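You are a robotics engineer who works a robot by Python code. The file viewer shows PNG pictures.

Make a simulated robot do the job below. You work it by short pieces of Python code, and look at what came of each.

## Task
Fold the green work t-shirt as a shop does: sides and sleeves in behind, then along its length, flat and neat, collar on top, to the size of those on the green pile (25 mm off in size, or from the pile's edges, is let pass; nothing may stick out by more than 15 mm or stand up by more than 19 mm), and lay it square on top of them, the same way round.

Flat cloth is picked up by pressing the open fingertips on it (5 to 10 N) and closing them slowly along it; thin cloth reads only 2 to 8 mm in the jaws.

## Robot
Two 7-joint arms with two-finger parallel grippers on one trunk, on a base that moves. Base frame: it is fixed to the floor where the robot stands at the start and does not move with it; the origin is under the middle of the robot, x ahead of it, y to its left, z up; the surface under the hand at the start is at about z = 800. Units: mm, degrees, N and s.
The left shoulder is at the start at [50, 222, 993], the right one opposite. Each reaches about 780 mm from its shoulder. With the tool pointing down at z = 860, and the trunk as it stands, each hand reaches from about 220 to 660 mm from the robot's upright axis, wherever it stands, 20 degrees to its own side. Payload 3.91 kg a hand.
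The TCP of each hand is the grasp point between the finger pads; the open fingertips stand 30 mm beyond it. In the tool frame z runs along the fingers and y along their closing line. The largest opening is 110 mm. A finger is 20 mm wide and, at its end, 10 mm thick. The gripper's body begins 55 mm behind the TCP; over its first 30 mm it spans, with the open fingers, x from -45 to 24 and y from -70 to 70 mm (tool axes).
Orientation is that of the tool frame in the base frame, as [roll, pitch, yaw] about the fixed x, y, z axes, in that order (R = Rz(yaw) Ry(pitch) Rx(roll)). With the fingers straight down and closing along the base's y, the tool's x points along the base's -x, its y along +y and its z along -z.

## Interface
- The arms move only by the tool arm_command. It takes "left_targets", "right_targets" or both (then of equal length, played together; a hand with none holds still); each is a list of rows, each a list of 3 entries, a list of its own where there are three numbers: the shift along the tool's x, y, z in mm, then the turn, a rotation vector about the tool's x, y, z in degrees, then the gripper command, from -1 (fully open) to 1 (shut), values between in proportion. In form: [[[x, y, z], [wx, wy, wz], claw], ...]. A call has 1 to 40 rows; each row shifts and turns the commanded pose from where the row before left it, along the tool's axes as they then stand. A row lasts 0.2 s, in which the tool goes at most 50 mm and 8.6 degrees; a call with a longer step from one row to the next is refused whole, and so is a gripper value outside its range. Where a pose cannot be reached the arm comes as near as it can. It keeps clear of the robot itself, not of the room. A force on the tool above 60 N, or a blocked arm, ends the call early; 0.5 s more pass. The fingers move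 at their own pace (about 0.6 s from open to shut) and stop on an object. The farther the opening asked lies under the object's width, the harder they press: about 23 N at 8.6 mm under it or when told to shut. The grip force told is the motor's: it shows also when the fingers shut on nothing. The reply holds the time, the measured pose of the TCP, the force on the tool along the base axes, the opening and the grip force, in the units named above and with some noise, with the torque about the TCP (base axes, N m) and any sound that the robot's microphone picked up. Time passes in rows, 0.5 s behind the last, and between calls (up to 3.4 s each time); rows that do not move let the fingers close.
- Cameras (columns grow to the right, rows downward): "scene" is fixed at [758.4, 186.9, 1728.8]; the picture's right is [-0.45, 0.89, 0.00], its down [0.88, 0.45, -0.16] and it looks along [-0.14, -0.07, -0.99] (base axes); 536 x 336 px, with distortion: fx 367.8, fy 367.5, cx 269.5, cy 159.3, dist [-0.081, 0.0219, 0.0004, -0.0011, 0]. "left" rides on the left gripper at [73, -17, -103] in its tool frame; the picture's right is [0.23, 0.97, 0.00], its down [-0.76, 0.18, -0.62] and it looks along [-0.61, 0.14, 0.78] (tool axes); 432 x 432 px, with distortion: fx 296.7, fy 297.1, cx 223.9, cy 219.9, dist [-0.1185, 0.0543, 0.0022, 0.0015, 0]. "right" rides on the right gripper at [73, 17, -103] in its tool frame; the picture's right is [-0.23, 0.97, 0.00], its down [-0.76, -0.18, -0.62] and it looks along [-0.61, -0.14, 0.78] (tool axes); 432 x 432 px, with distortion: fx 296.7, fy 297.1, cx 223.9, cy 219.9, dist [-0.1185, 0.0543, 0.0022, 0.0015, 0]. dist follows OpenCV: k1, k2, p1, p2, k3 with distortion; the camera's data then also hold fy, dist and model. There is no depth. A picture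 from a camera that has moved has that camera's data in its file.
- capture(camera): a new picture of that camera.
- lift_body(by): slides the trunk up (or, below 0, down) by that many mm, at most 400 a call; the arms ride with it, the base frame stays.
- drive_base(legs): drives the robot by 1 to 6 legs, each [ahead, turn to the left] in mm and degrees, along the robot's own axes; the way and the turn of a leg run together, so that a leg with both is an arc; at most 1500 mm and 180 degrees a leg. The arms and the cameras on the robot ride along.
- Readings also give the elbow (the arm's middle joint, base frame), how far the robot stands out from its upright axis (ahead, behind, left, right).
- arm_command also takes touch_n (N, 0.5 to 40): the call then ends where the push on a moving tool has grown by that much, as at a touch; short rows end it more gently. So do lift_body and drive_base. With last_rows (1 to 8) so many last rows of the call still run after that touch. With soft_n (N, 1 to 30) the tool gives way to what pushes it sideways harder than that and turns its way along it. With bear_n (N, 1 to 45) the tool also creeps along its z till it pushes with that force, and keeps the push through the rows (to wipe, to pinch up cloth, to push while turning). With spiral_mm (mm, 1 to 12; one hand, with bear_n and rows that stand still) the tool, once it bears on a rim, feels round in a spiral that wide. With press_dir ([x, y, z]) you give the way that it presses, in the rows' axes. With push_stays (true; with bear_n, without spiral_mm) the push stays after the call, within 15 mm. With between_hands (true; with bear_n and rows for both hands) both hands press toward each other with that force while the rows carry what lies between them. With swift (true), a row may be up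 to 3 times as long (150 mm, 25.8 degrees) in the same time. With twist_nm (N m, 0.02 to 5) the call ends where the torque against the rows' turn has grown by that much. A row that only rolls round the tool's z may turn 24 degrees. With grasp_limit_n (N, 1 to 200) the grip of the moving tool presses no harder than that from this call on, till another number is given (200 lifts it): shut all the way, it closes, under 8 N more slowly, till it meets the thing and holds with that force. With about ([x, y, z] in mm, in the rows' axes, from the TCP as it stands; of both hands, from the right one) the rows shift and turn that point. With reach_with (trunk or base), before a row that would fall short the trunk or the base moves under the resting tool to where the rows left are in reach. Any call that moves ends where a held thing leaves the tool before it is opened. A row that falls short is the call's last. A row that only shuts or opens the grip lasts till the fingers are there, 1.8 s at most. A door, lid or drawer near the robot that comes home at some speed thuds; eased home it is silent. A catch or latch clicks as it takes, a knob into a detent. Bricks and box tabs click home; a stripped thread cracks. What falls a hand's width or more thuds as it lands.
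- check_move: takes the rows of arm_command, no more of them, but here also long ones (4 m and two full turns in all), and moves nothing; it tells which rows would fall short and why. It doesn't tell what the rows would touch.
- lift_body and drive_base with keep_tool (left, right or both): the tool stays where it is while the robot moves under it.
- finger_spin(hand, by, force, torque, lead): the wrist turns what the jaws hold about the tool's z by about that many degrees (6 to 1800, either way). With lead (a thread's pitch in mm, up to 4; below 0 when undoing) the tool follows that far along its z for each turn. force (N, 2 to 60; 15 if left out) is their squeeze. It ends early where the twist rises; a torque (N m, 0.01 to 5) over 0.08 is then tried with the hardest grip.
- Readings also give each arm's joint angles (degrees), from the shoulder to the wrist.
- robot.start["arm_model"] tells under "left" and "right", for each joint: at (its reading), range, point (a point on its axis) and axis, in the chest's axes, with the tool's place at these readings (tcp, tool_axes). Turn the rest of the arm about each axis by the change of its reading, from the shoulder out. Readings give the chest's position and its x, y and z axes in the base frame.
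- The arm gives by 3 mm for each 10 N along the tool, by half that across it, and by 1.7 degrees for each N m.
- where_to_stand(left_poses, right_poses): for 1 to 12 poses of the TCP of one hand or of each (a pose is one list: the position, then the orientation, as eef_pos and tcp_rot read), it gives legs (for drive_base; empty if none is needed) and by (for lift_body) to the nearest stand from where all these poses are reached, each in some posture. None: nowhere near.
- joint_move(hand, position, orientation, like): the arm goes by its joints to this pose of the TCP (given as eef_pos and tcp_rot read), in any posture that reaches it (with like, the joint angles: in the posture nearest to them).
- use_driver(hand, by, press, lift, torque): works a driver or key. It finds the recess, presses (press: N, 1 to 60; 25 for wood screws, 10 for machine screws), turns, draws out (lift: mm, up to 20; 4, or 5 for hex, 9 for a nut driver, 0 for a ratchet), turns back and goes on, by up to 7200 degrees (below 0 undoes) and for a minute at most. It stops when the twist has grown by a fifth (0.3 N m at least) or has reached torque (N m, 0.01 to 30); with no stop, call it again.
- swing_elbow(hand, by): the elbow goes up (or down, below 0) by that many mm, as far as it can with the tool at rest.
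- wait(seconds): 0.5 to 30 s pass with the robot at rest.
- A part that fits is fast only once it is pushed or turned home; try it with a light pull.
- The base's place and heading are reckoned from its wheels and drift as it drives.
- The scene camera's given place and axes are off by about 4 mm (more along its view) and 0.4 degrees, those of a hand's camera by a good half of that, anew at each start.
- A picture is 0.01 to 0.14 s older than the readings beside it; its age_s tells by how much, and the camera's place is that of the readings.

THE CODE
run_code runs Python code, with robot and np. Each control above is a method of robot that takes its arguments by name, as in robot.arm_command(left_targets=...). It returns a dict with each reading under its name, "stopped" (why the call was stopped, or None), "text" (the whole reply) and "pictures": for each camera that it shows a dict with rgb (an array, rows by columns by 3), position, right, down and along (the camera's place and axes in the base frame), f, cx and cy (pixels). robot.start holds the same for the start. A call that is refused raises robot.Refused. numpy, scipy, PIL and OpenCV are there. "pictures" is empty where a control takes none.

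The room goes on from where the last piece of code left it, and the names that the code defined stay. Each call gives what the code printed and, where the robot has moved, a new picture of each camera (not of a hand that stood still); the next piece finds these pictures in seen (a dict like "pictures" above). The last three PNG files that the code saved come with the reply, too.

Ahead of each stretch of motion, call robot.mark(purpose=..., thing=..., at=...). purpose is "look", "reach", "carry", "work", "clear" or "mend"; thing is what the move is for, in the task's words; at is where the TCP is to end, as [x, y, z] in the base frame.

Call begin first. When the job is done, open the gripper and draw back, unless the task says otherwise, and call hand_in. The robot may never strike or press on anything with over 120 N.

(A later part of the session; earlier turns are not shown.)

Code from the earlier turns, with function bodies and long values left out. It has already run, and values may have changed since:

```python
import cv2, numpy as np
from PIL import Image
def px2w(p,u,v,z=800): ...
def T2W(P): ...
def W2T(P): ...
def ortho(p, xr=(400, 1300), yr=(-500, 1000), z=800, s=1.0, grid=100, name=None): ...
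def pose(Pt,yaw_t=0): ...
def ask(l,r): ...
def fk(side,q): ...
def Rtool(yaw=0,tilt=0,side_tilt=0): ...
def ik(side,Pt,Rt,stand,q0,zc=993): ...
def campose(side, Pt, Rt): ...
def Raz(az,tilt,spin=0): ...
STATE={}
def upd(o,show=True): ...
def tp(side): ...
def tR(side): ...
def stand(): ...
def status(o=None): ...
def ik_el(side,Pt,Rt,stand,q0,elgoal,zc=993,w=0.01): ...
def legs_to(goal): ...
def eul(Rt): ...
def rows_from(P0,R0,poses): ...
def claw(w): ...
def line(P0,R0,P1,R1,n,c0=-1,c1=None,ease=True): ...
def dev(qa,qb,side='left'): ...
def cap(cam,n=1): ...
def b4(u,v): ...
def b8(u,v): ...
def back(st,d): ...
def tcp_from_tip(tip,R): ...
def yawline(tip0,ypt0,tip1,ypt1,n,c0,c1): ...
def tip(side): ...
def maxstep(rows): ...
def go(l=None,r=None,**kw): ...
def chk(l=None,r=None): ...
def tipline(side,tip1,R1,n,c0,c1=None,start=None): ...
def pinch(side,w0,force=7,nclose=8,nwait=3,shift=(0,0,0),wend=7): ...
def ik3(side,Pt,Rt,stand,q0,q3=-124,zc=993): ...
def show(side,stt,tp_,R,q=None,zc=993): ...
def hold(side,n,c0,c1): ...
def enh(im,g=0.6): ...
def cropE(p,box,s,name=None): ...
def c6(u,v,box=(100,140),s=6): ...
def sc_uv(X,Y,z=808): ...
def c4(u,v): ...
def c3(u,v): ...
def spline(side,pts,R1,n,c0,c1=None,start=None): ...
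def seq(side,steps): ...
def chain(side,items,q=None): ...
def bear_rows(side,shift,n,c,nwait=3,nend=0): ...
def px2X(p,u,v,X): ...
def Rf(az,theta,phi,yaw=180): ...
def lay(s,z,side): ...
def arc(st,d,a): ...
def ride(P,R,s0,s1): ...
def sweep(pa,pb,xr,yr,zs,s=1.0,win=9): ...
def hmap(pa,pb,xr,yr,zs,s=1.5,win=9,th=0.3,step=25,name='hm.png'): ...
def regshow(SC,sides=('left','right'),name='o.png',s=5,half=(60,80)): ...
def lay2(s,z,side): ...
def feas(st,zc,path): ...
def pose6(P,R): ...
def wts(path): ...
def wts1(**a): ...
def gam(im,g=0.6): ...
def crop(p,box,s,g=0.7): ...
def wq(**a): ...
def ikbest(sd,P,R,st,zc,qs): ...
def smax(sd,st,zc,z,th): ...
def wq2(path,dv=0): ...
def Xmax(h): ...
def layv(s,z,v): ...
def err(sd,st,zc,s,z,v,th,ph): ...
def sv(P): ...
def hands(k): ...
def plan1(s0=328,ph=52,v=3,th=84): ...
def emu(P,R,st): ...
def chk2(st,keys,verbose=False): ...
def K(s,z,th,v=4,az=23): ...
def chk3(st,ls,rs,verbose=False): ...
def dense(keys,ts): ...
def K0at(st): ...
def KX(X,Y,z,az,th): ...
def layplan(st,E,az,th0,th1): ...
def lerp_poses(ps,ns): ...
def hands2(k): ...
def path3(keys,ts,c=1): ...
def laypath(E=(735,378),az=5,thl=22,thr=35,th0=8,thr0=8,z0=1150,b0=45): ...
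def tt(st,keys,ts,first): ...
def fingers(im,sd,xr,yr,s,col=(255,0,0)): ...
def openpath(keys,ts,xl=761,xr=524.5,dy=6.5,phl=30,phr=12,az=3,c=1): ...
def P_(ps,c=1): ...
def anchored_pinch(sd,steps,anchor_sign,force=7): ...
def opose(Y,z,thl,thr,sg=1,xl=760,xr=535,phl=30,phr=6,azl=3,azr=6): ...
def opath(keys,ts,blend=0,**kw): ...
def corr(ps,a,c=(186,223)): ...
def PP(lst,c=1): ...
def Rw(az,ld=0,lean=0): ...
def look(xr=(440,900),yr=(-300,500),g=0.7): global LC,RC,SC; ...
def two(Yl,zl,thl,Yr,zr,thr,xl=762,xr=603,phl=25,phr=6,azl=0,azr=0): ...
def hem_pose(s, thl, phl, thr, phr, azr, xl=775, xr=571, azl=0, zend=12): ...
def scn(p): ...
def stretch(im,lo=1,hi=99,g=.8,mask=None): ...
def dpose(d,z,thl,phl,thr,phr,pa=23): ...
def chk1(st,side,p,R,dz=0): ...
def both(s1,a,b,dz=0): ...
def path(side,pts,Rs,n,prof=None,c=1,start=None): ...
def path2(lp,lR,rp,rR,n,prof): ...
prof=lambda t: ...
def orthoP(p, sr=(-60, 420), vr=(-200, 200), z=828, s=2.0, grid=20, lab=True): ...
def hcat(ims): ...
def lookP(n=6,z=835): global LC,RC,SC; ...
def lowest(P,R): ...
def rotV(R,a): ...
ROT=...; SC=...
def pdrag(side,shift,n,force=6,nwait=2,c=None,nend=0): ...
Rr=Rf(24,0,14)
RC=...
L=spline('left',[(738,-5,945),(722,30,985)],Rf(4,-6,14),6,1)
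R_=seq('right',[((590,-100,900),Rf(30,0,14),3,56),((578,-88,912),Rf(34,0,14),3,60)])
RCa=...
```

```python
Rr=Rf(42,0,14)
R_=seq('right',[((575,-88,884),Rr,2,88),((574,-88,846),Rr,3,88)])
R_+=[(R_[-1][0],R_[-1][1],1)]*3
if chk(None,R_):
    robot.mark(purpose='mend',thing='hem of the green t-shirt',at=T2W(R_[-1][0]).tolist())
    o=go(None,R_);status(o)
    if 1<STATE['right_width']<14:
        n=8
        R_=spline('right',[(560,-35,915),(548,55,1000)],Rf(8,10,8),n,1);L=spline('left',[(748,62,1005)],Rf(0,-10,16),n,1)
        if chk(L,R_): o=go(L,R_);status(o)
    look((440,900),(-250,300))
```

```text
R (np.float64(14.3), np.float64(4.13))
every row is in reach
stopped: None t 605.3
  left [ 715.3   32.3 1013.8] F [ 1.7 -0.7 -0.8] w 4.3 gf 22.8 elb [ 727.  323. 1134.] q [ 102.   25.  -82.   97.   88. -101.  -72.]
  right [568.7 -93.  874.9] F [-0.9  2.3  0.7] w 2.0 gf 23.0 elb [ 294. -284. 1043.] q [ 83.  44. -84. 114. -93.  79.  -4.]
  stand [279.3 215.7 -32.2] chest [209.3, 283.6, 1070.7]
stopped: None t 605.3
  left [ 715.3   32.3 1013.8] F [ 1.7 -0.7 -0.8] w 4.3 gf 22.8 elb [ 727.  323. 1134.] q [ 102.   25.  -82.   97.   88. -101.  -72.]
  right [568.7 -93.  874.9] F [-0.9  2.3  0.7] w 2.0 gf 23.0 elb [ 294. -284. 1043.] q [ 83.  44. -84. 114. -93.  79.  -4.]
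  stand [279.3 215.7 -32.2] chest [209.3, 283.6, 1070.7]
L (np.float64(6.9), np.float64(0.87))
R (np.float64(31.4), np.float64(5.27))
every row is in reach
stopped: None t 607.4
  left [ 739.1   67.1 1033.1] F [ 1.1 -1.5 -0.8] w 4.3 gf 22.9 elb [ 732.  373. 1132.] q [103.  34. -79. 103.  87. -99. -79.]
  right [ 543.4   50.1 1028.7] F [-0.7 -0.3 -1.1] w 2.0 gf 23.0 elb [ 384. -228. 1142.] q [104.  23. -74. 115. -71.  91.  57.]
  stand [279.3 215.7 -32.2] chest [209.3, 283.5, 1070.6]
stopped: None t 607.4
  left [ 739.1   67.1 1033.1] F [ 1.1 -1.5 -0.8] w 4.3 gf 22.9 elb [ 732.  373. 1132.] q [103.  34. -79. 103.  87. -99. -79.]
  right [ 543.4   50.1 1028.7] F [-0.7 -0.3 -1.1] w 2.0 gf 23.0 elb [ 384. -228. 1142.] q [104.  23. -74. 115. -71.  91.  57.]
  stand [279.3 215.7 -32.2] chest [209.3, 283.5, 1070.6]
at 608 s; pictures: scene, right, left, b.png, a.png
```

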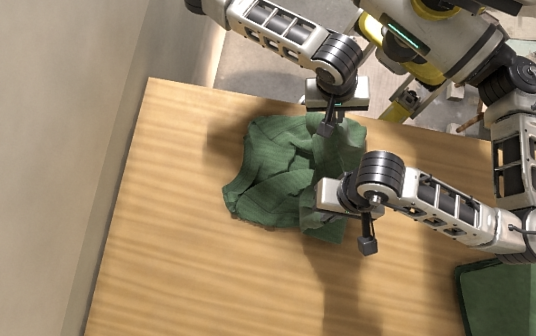

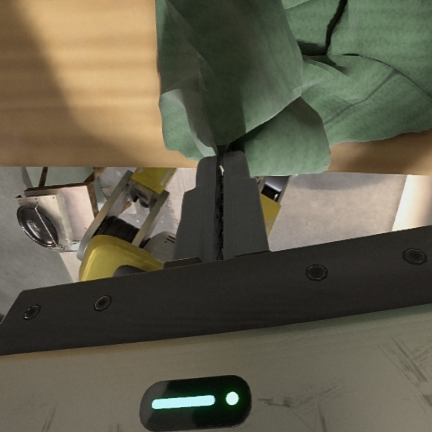

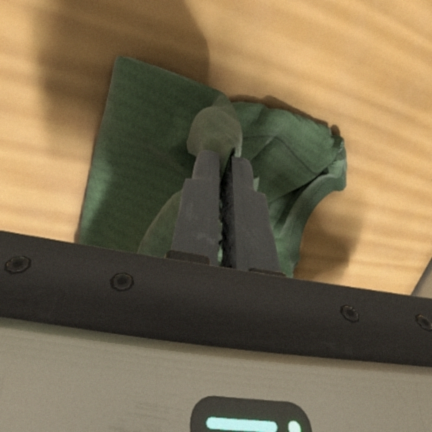

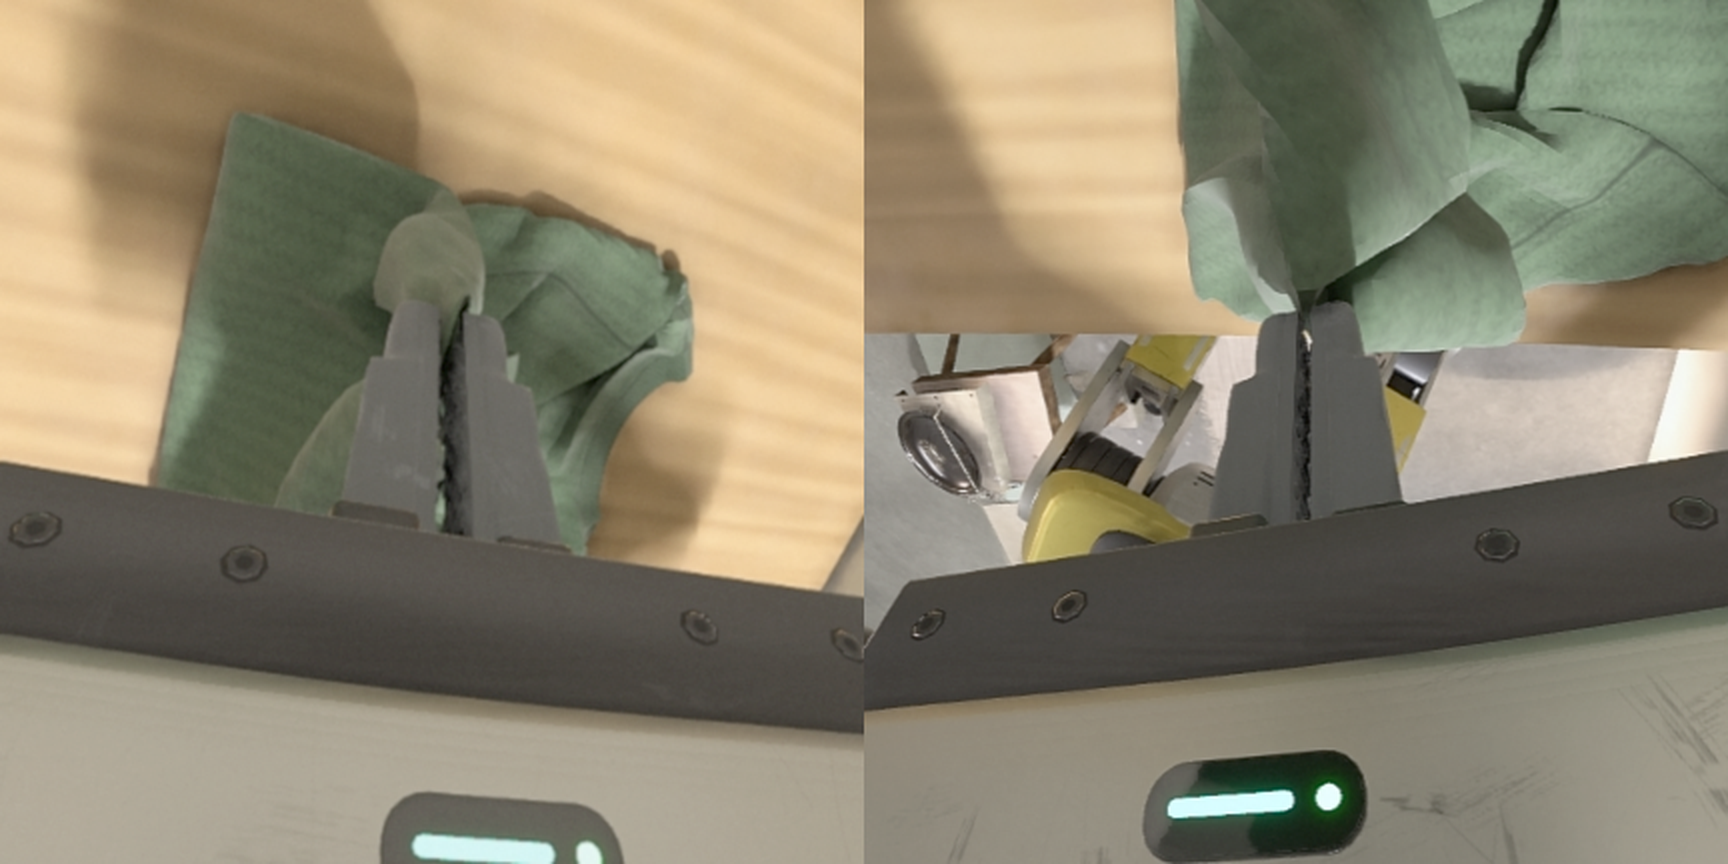

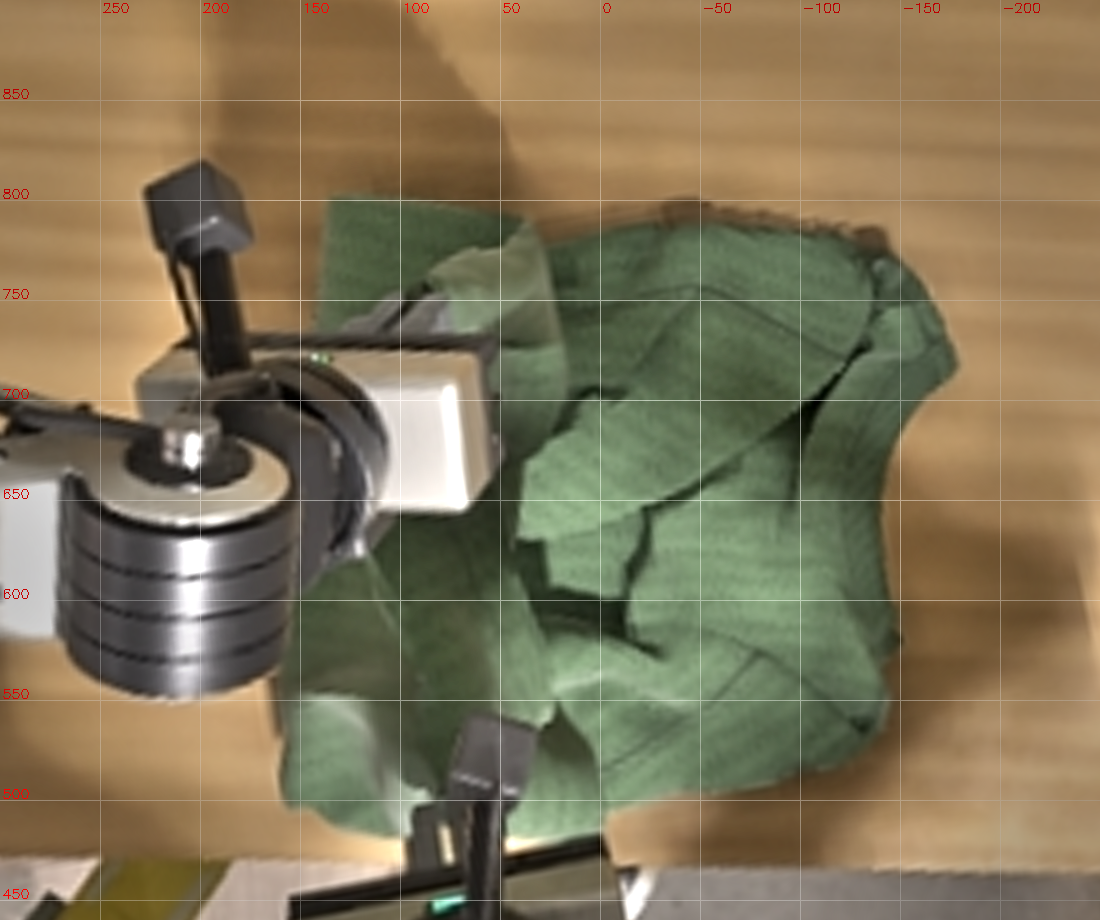

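```python
st=stand()
a=(np.array([756,235,1012.]),Rf(0,-10,14));b=(np.array([548,225,1005.]),Rf(4,14,6))
print([both((st[0],st[1],h),a,b) for h in(-32,-15,0,8)])
L,R_=path2([(752,145,1085),a[0]],[None,a[1]],[(548,138,1080),b[0]],[None,b[1]],9,lambda t:0.6*t+0.4*(3*t*t-2*t**3))
if chk(L,R_):
    robot.mark(purpose='mend',thing='hem of the green t-shirt',at=T2W(L[-1][0]).tolist())
    o=go(L,R_);status(o);look((440,900),(-250,500))
```

```text
['ok', 'ok', 'ok', 'ok']
L (np.float64(29.5), np.float64(0.27))
R (np.float64(29.2), np.float64(0.81))
every row is in reach
stopped: None t 610.5
  left [ 748.   240.2 1040.6] F [ 0.3 -1.2  0.4] w 4.3 gf 23.2 elb [ 684.  542. 1118.] q [110.  68. -81. 122.  98. -99. -92.]
  right [ 546.3  217.6 1034.1] F [0.1 0.9 0.2] w 2.0 gf 23.5 elb [ 460. -108. 1181.] q [111.  -5. -77. 103. -69.  81.  76.]
  stand [279.3 215.7 -32.2] chest [209.3, 283.4, 1070.5]
stopped: None t 610.5
  left [ 748.   240.2 1040.6] F [ 0.3 -1.2  0.4] w 4.3 gf 23.2 elb [ 684.  542. 1118.] q [110.  68. -81. 122.  98. -99. -92.]
  right [ 546.3  217.6 1034.1] F [0.1 0.9 0.2] w 2.0 gf 23.5 elb [ 460. -108. 1181.] q [111.  -5. -77. 103. -69.  81.  76.]
  stand [279.3 215.7 -32.2] chest [209.3, 283.4, 1070.5]
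at 611 s; pictures: scene, right, left, b.png, a.png
```

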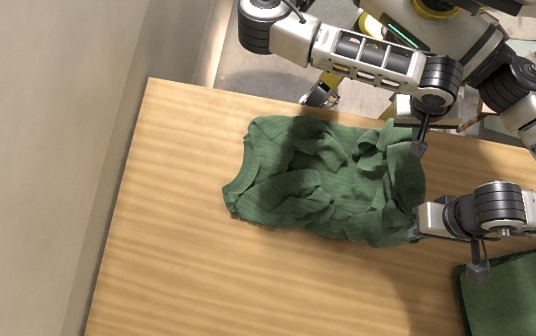

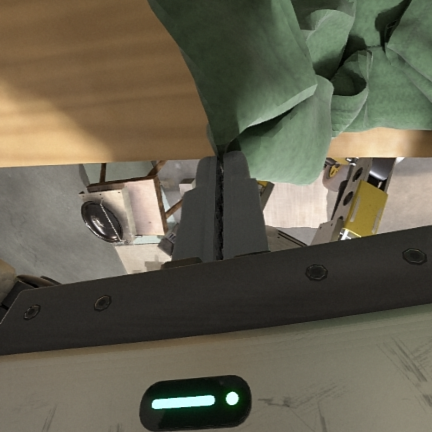

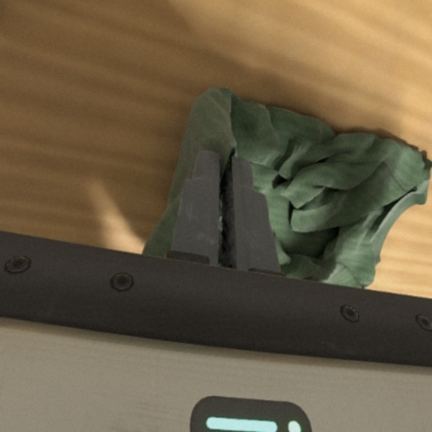

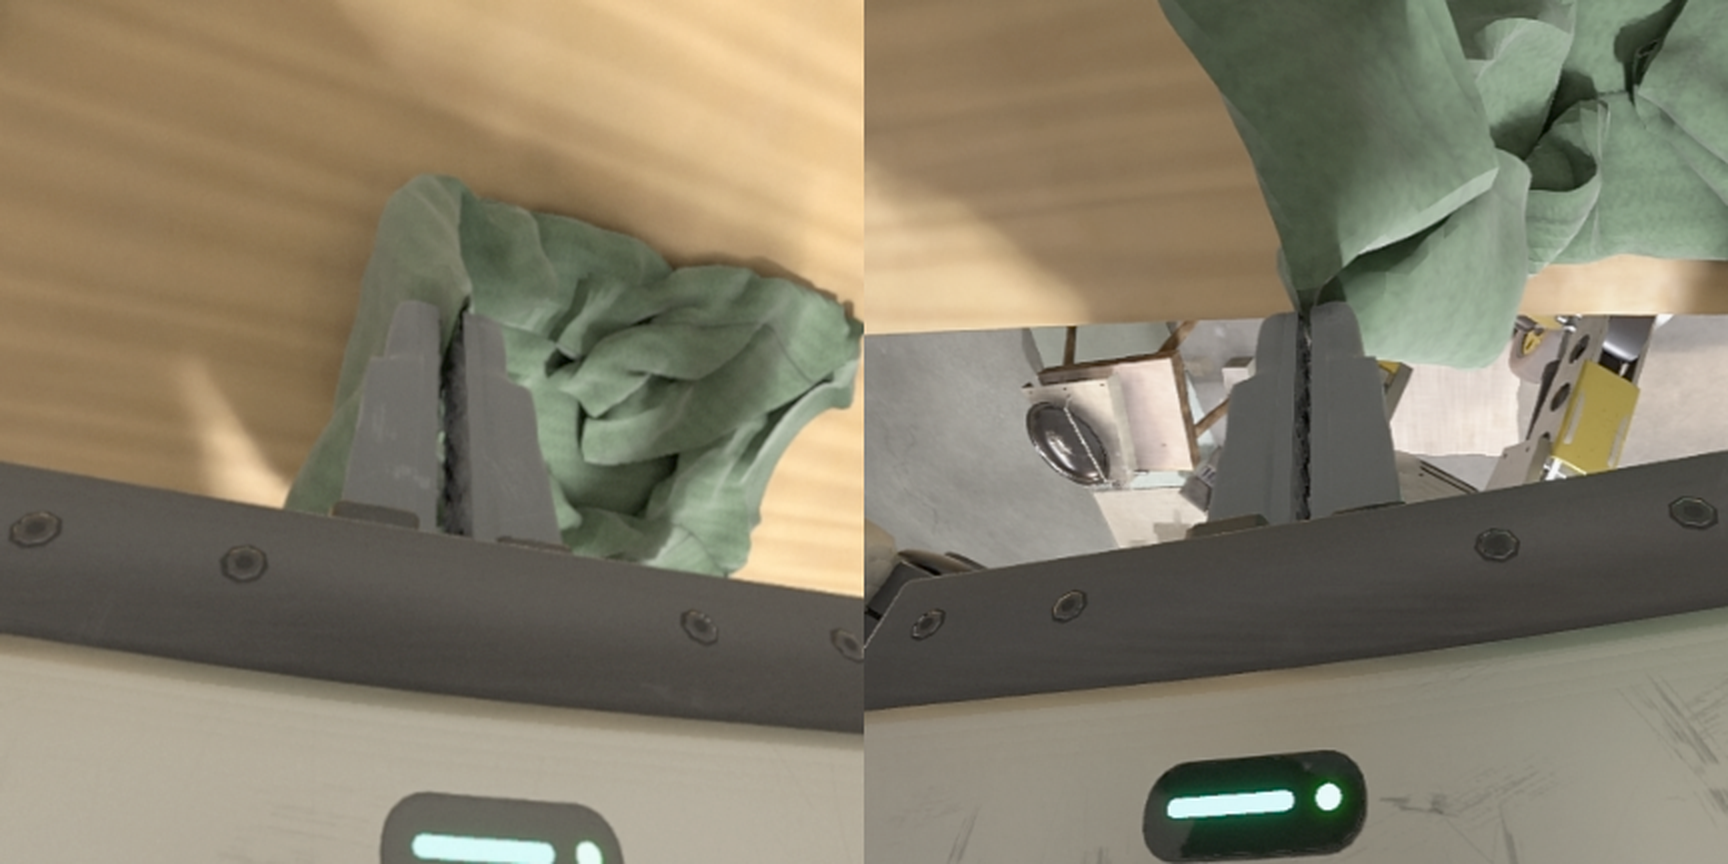

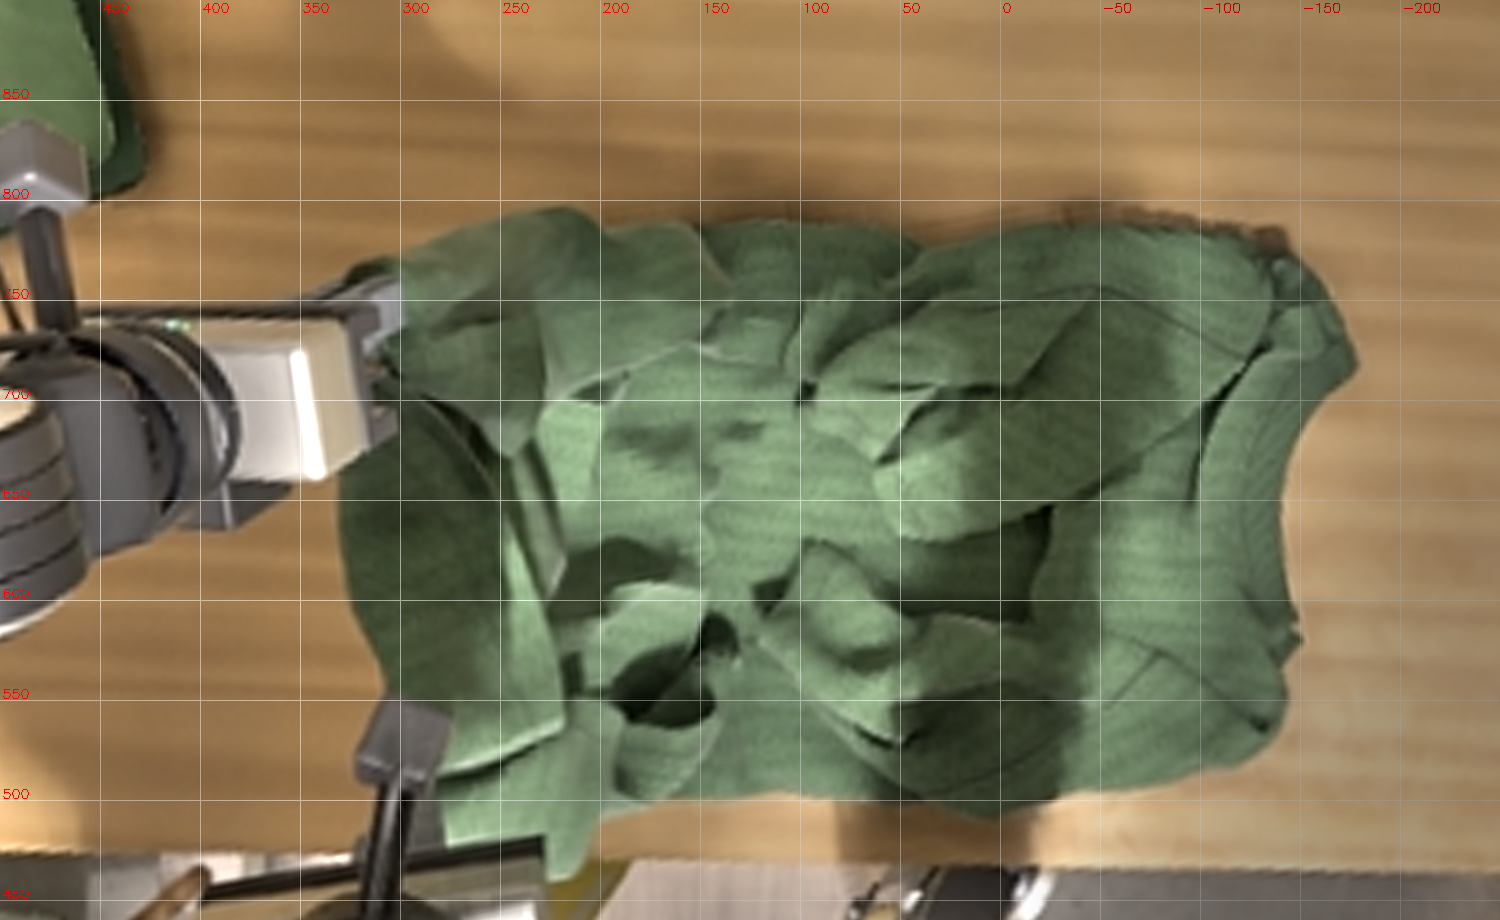

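```python
a=(np.array([756,445,826.]),Rf(0,-12,14));b=(np.array([548,418,826.]),Rf(10,18,10))
rs={h:both((st[0],st[1],h),a,b) for h in(-10,-6,-2,2)};print(rs)
h=[h for h in rs if rs[h]=='ok'][0]
robot.mark(purpose='mend',thing='hem of the green t-shirt',at=T2W(tcp_from_tip(*a)).tolist())
o=upd(robot.drive_base(legs=[[0,h-st[2]]],keep_tool='both'));status(o);ROT+=0.038*(h-st[2])
L,R_=path2([(756,350,918),a[0]],[None,a[1]],[(548,330,912),b[0]],[None,b[1]],10,lambda t:0.6*t+0.4*(3*t*t-2*t**3))
if chk(L,R_):
    o=go(L,R_);status(o);look((440,900),(-250,550));regshow(SC)
```

```text
{-10: 'ok', -6: 'ok', -2: 'ok', 2: 'ok'}
stopped: None t 615.1
  left [ 748.2  246.2 1040.9] F [ 1.1 -1.   0.6] w 4.3 gf 22.8 elb [ 625.  546. 1149.] q [ 108.   36.  -83.  102.   97.  -91. -101.]
  right [ 546.7  220.5 1033.8] F [-0.3 -0.7  2. ] w 2.0 gf 23.1 elb [ 550. -113. 1185.] q [112.  15. -78. 118. -69.  81.  94.]
  stand [278.8 212.2  -9.1] chest [209.4, 283.5, 1069.4]
stopped: None t 615.1
  left [ 748.2  246.2 1040.9] F [ 1.1 -1.   0.6] w 4.3 gf 22.8 elb [ 625.  546. 1149.] q [ 108.   36.  -83.  102.   97.  -91. -101.]
  right [ 546.7  220.5 1033.8] F [-0.3 -0.7  2. ] w 2.0 gf 23.1 elb [ 550. -113. 1185.] q [112.  15. -78. 118. -69.  81.  94.]
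  stand [278.8 212.2  -9.1] chest [209.4, 283.5, 1069.4]
L (np.float64(33.1), np.float64(0.28))
R (np.float64(31.0), np.float64(0.81))
every row is in reach
stopped: None t 617.6
  left [748.9 451.8 854. ] F [ 0.7 -1.6  1.6] w 4.3 gf 22.9 elb [ 498.  693. 1062.] q [  86.   76.  -93.  116.   83.  -66. -129.]
  right [544.5 407.8 853.6] F [-1.6 -0.1  1.7] w 2.0 gf 23.0 elb [ 579.   70. 1100.] q [  97.  -22. -101.   95.  -98.   60.  103.]
  stand [278.8 212.2  -9.1] chest [209.3, 283.4, 1069.3]
stopped: None t 617.6
  left [748.9 451.8 854. ] F [ 0.7 -1.6  1.6] w 4.3 gf 22.9 elb [ 498.  693. 1062.] q [  86.   76.  -93.  116.   83.  -66. -129.]
  right [544.5 407.8 853.6] F [-1.6 -0.1  1.7] w 2.0 gf 23.0 elb [ 579.   70. 1100.] q [  97.  -22. -101.   95.  -98.   60.  103.]
  stand [278.8 212.2  -9.1] chest [209.3, 283.4, 1069.3]
at 618 s; pictures: scene, right, left, b.png, a.png, o.png
```

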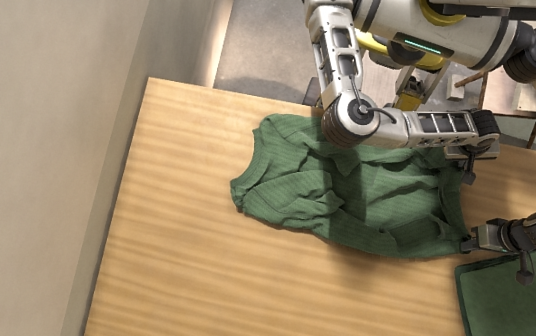

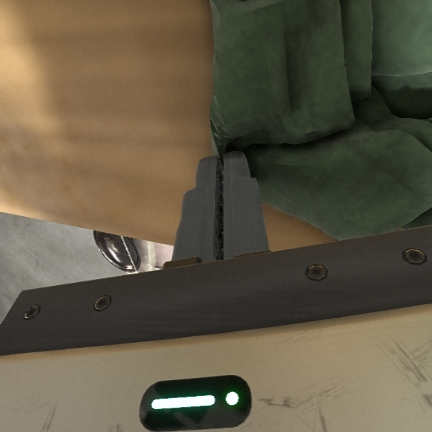

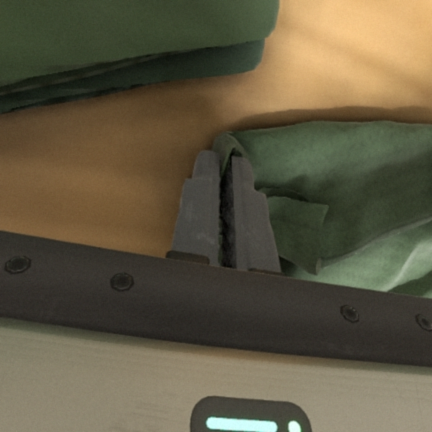

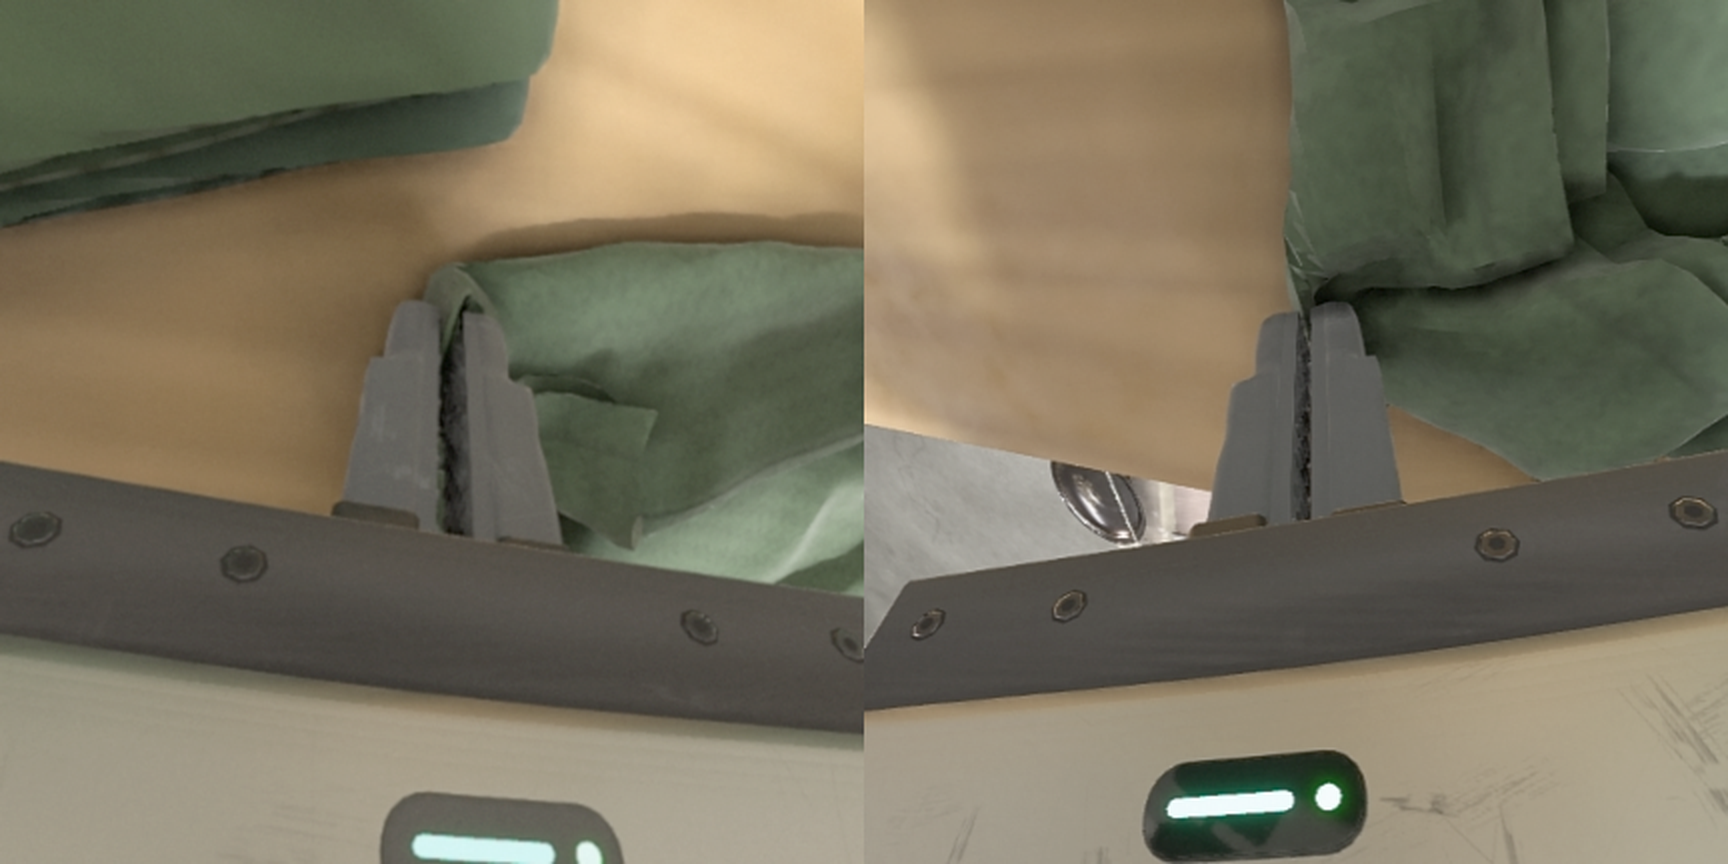

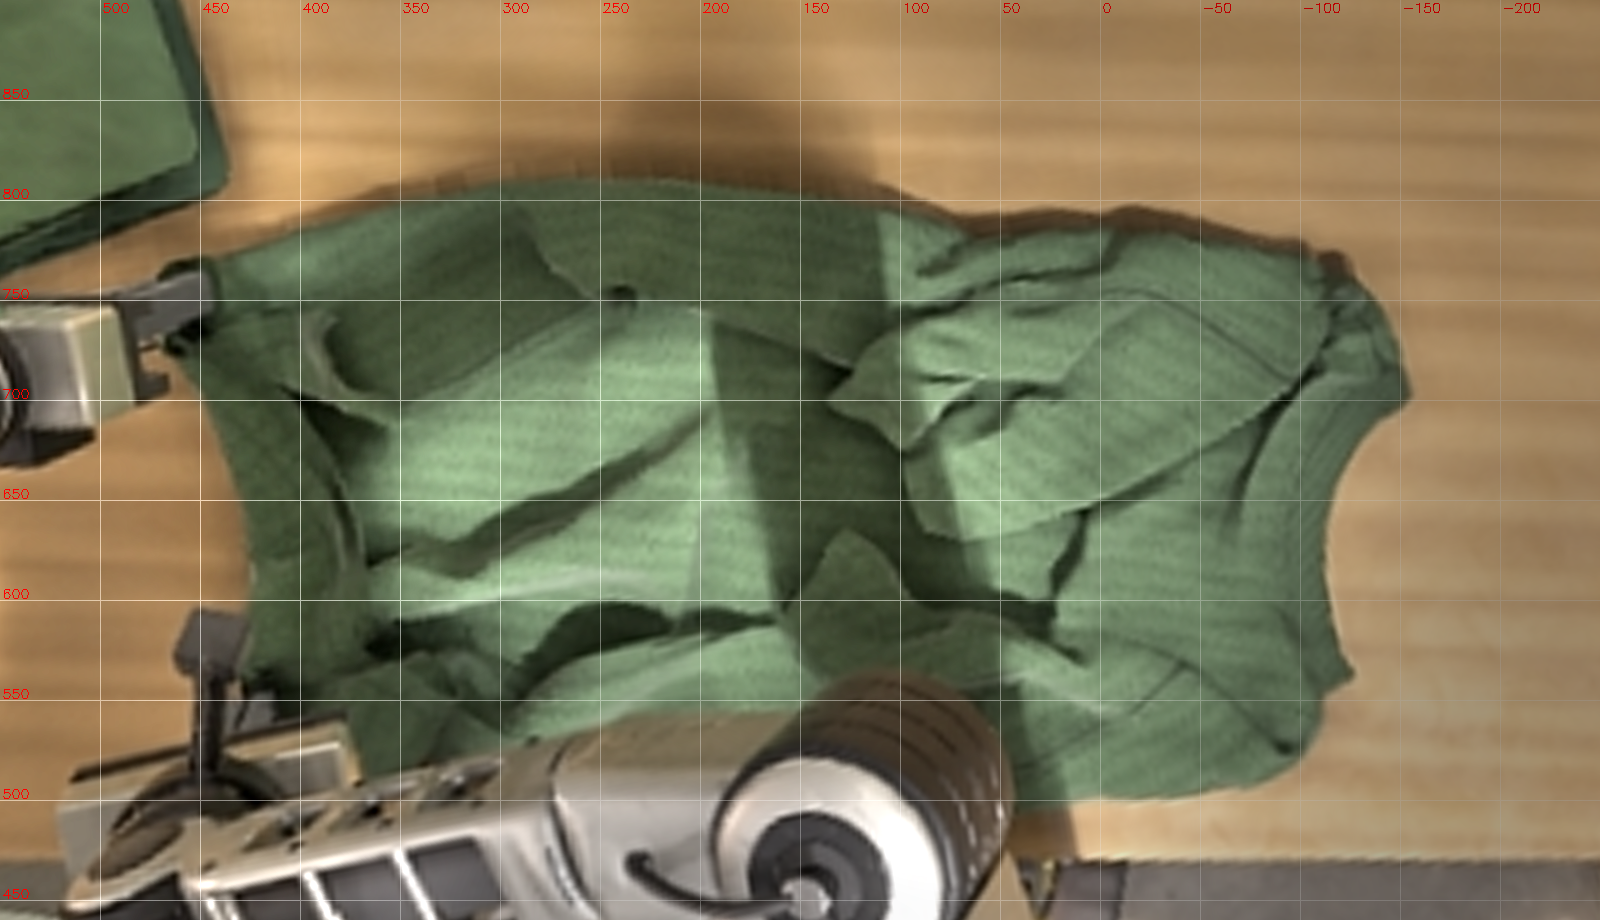

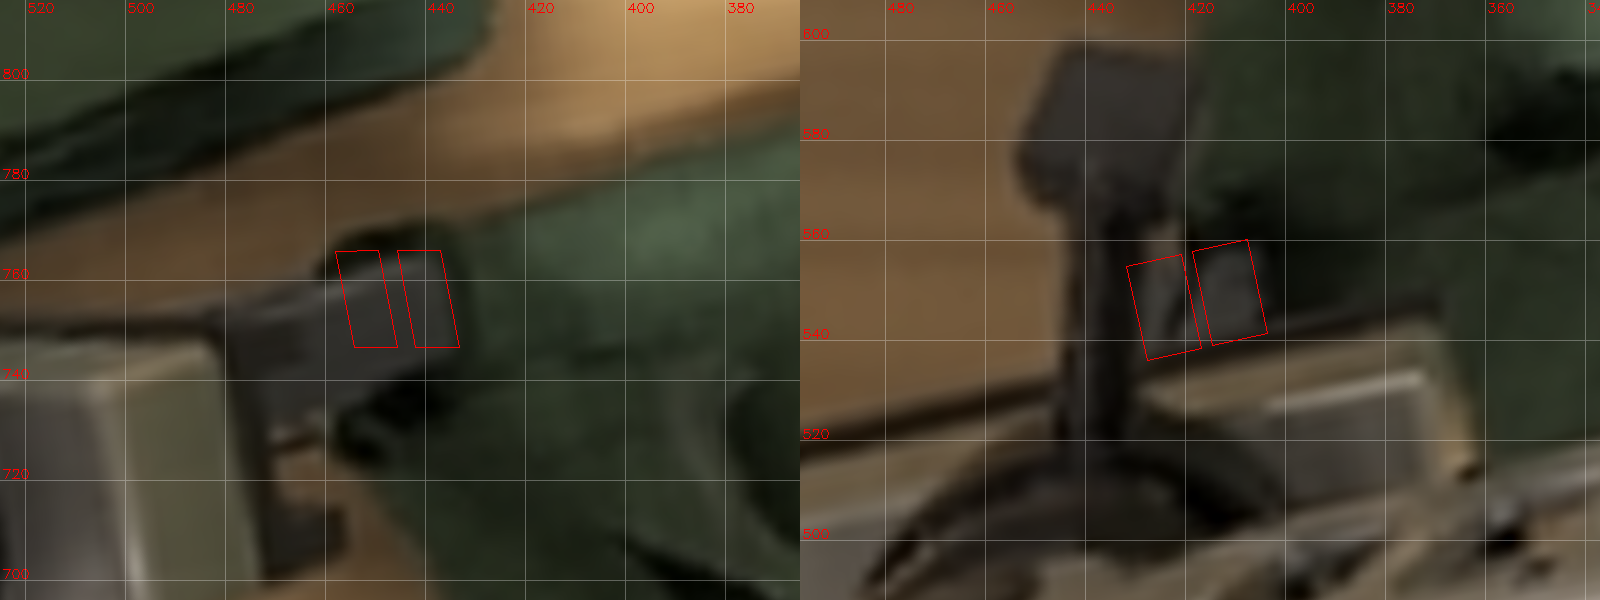

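```python
t=tip('right');Rr=Rf(10,0,14)
R_=seq('right',[(t+[0,2,-6],tR('right'),2,30)])
R_+=spline('right',[(560,385,880),(620,180,930),(700,-60,915),(712,-120,885)],Rr,20,claw(30),claw(50),start=(t+[0,2,-6],tR('right')))
if chk(None,R_):
    robot.mark(purpose='mend',thing='collar of the green t-shirt',at=T2W(R_[-1][0]).tolist())
    o=go(None,R_);status(o);look((440,900),(-250,550));RCa=RC
```

```text
R (np.float64(39.7), np.float64(1.1))
every row is in reach
stopped: None t 622.6
  left [748.9 451.4 854.6] F [ 1.1 -0.9  1. ] w 4.3 gf 23.1 elb [ 498.  693. 1063.] q [  86.   76.  -93.  116.   83.  -66. -129.]
  right [ 705.9 -120.6  914.8] F [0.3 1.4 0.4] w 49.9 gf 0.1 elb [ 419. -283. 1097.] q [100.  60. -97. 106. -91.  78.  27.]
  stand [278.8 212.2  -9.1] chest [209.3, 283.6, 1069.6]
stopped: None t 622.6
  left [748.9 451.4 854.6] F [ 1.1 -0.9  1. ] w 4.3 gf 23.1 elb [ 498.  693. 1063.] q [  86.   76.  -93.  116.   83.  -66. -129.]
  right [ 705.9 -120.6  914.8] F [0.3 1.4 0.4] w 49.9 gf 0.1 elb [ 419. -283. 1097.] q [100.  60. -97. 106. -91.  78.  27.]
  stand [278.8 212.2  -9.1] chest [209.3, 283.6, 1069.6]
at 623 s; pictures: scene, right, b.png, a.png
```

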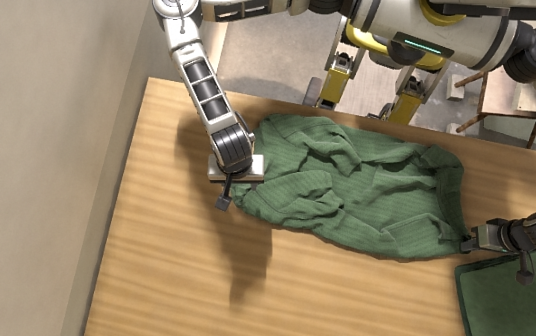

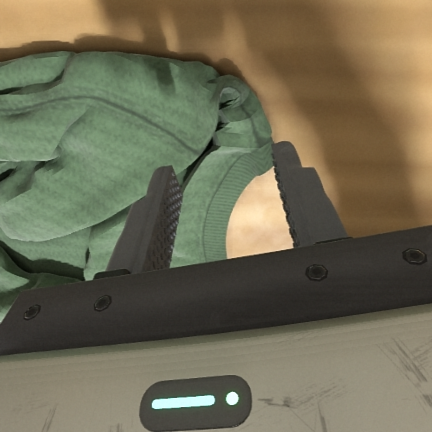

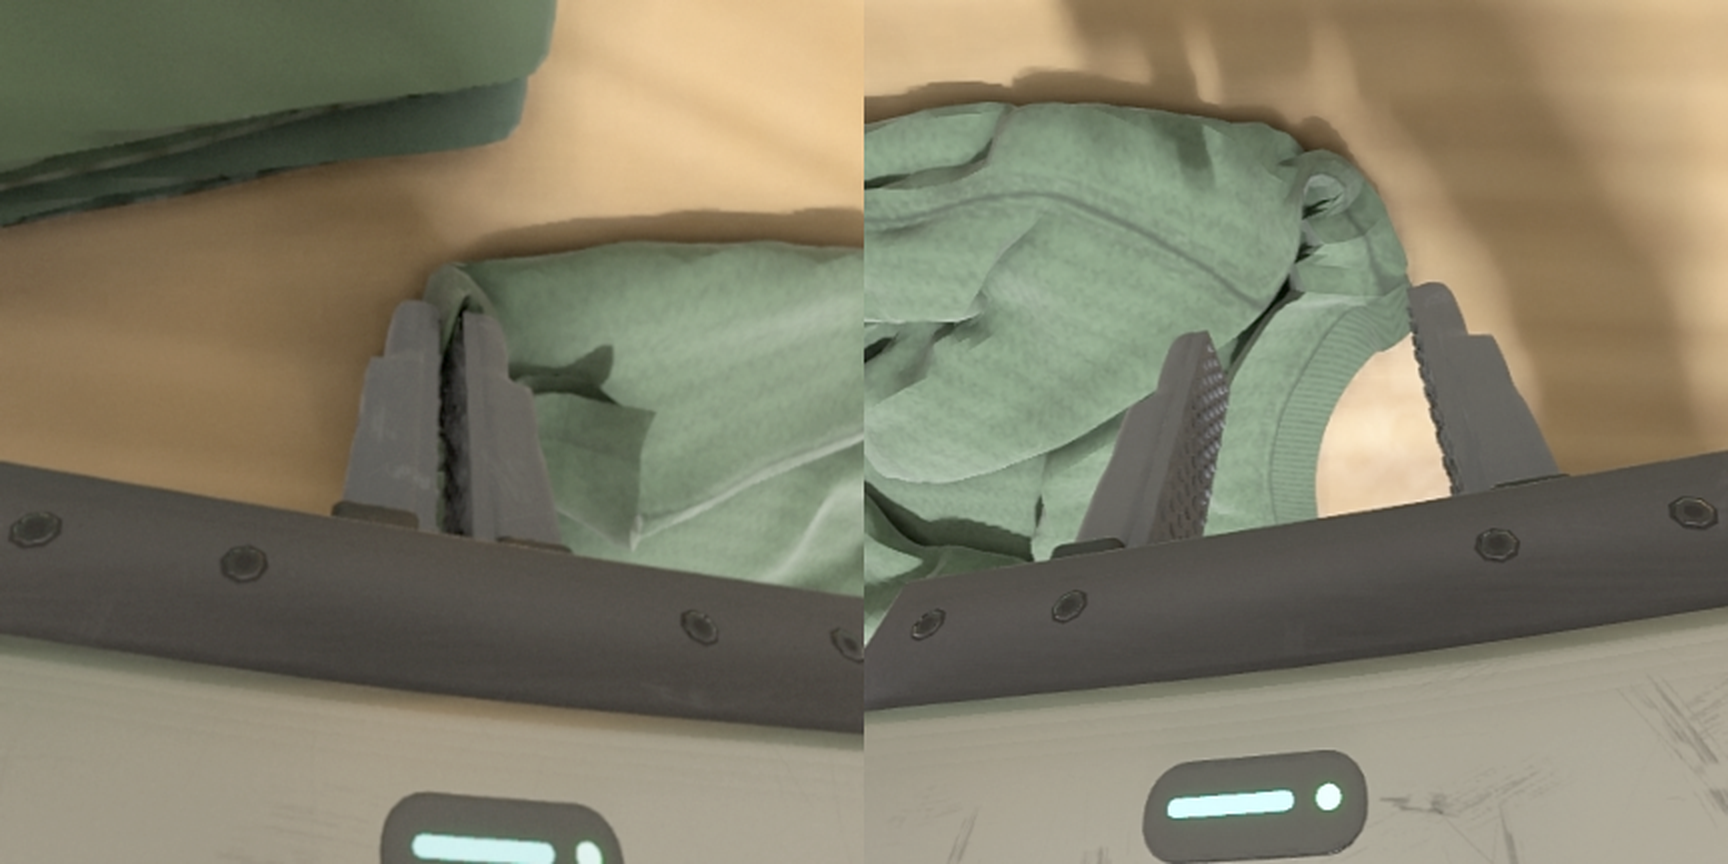

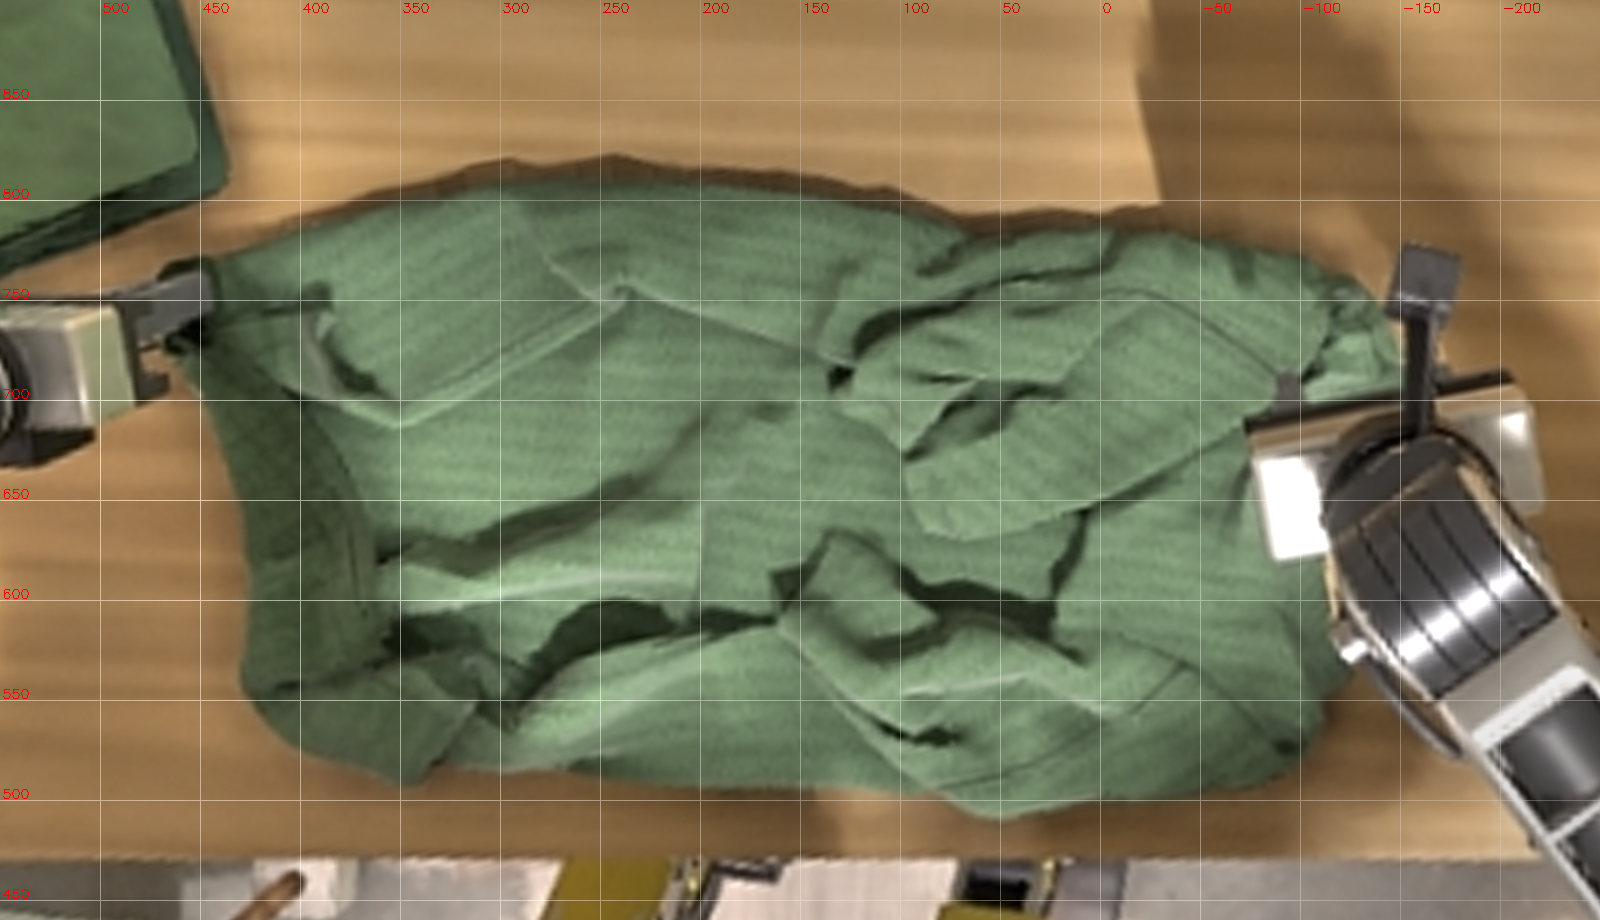

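```python
Image.fromarray(enh(ortho(RC,(640,800),(-200,-40),z=812,s=5,grid=20),.6)).save('c.png')
Rr=Rf(10,4,10)
R_=seq('right',[((724,-139,840),Rr,3,50),((724,-140,811),Rr,3,50)])
robot.mark(purpose='mend',thing='shoulder of the green t-shirt',at=T2W(R_[-1][0]).tolist())
o=go(None,R_);o=pinch('right',50,force=7,nclose=6,nwait=3,shift=(0,-6,0));status(o)
if STATE['right_width']>2.2:
    t=tip('right')
    R_=spline('right',[t+[0,-12,22],(726,-202,838)],Rf(6,14,10),7,1);o=go(None,R_);status(o)
look((440,900),(-250,550))
```

```text
stopped: None t 624.2
  left [748.9 451.3 854.6] F [ 1.1 -0.9  1.1] w 4.3 gf 23.2 elb [ 498.  693. 1063.] q [  86.   76.  -93.  116.   83.  -66. -129.]
  right [ 719.6 -143.   840.3] F [-0.5  0.5  1.4] w 49.5 gf 0.1 elb [ 429. -280. 1073.] q [  92.   58. -101.   96.  -89.   70.   19.]
  stand [278.8 212.2  -9.1] chest [209.3, 283.5, 1069.7]
stopped: None t 626.7
  left [748.6 451.6 854.7] F [ 1.  -1.   1.2] w 4.3 gf 22.7 elb [ 498.  693. 1063.] q [  86.   76.  -93.  116.   83.  -66. -129.]
  right [ 719.8 -148.4  833.3] F [-2.4  1.   6.6] w 2.3 gf 18.9 elb [ 428. -280. 1070.] q [  91.   58. -101.   94.  -89.   69.   17.]
  stand [278.8 212.2  -9.1] chest [208.8, 283.8, 1069.8]
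[ 724.6 -145.4  803.9]
stopped: None t 626.7
  left [748.6 451.6 854.7] F [ 1.  -1.   1.2] w 4.3 gf 22.7 elb [ 498.  693. 1063.] q [  86.   76.  -93.  116.   83.  -66. -129.]
  right [ 719.8 -148.4  833.3] F [-2.4  1.   6.6] w 2.3 gf 18.9 elb [ 428. -280. 1070.] q [  91.   58. -101.   94.  -89.   69.   17.]
  stand [278.8 212.2  -9.1] chest [208.8, 283.8, 1069.8]
stopped: None t 628.6
  left [748.9 450.9 854.5] F [ 1.1 -2.5  0.9] w 4.3 gf 22.7 elb [ 498.  693. 1063.] q [  86.   76.  -93.  116.   83.  -66. -129.]
  right [ 721.1 -209.5  864.4] F [-0.9  3.3  0.7] w 2.3 gf 19.0 elb [ 408. -289. 1071.] q [ 91.  62. -96.  82. -76.  74.   3.]
  stand [278.8 212.2  -9.1] chest [209.3, 283.7, 1069.7]
stopped: None t 628.6
  left [748.9 450.9 854.5] F [ 1.1 -2.5  0.9] w 4.3 gf 22.7 elb [ 498.  693. 1063.] q [  86.   76.  -93.  116.   83.  -66. -129.]
  right [ 721.1 -209.5  864.4] F [-0.9  3.3  0.7] w 2.3 gf 19.0 elb [ 408. -289. 1071.] q [ 91.  62. -96.  82. -76.  74.   3.]
  stand [278.8 212.2  -9.1] chest [209.3, 283.7, 1069.7]
at 629 s; pictures: scene, right, c.png, b.png, a.png
```

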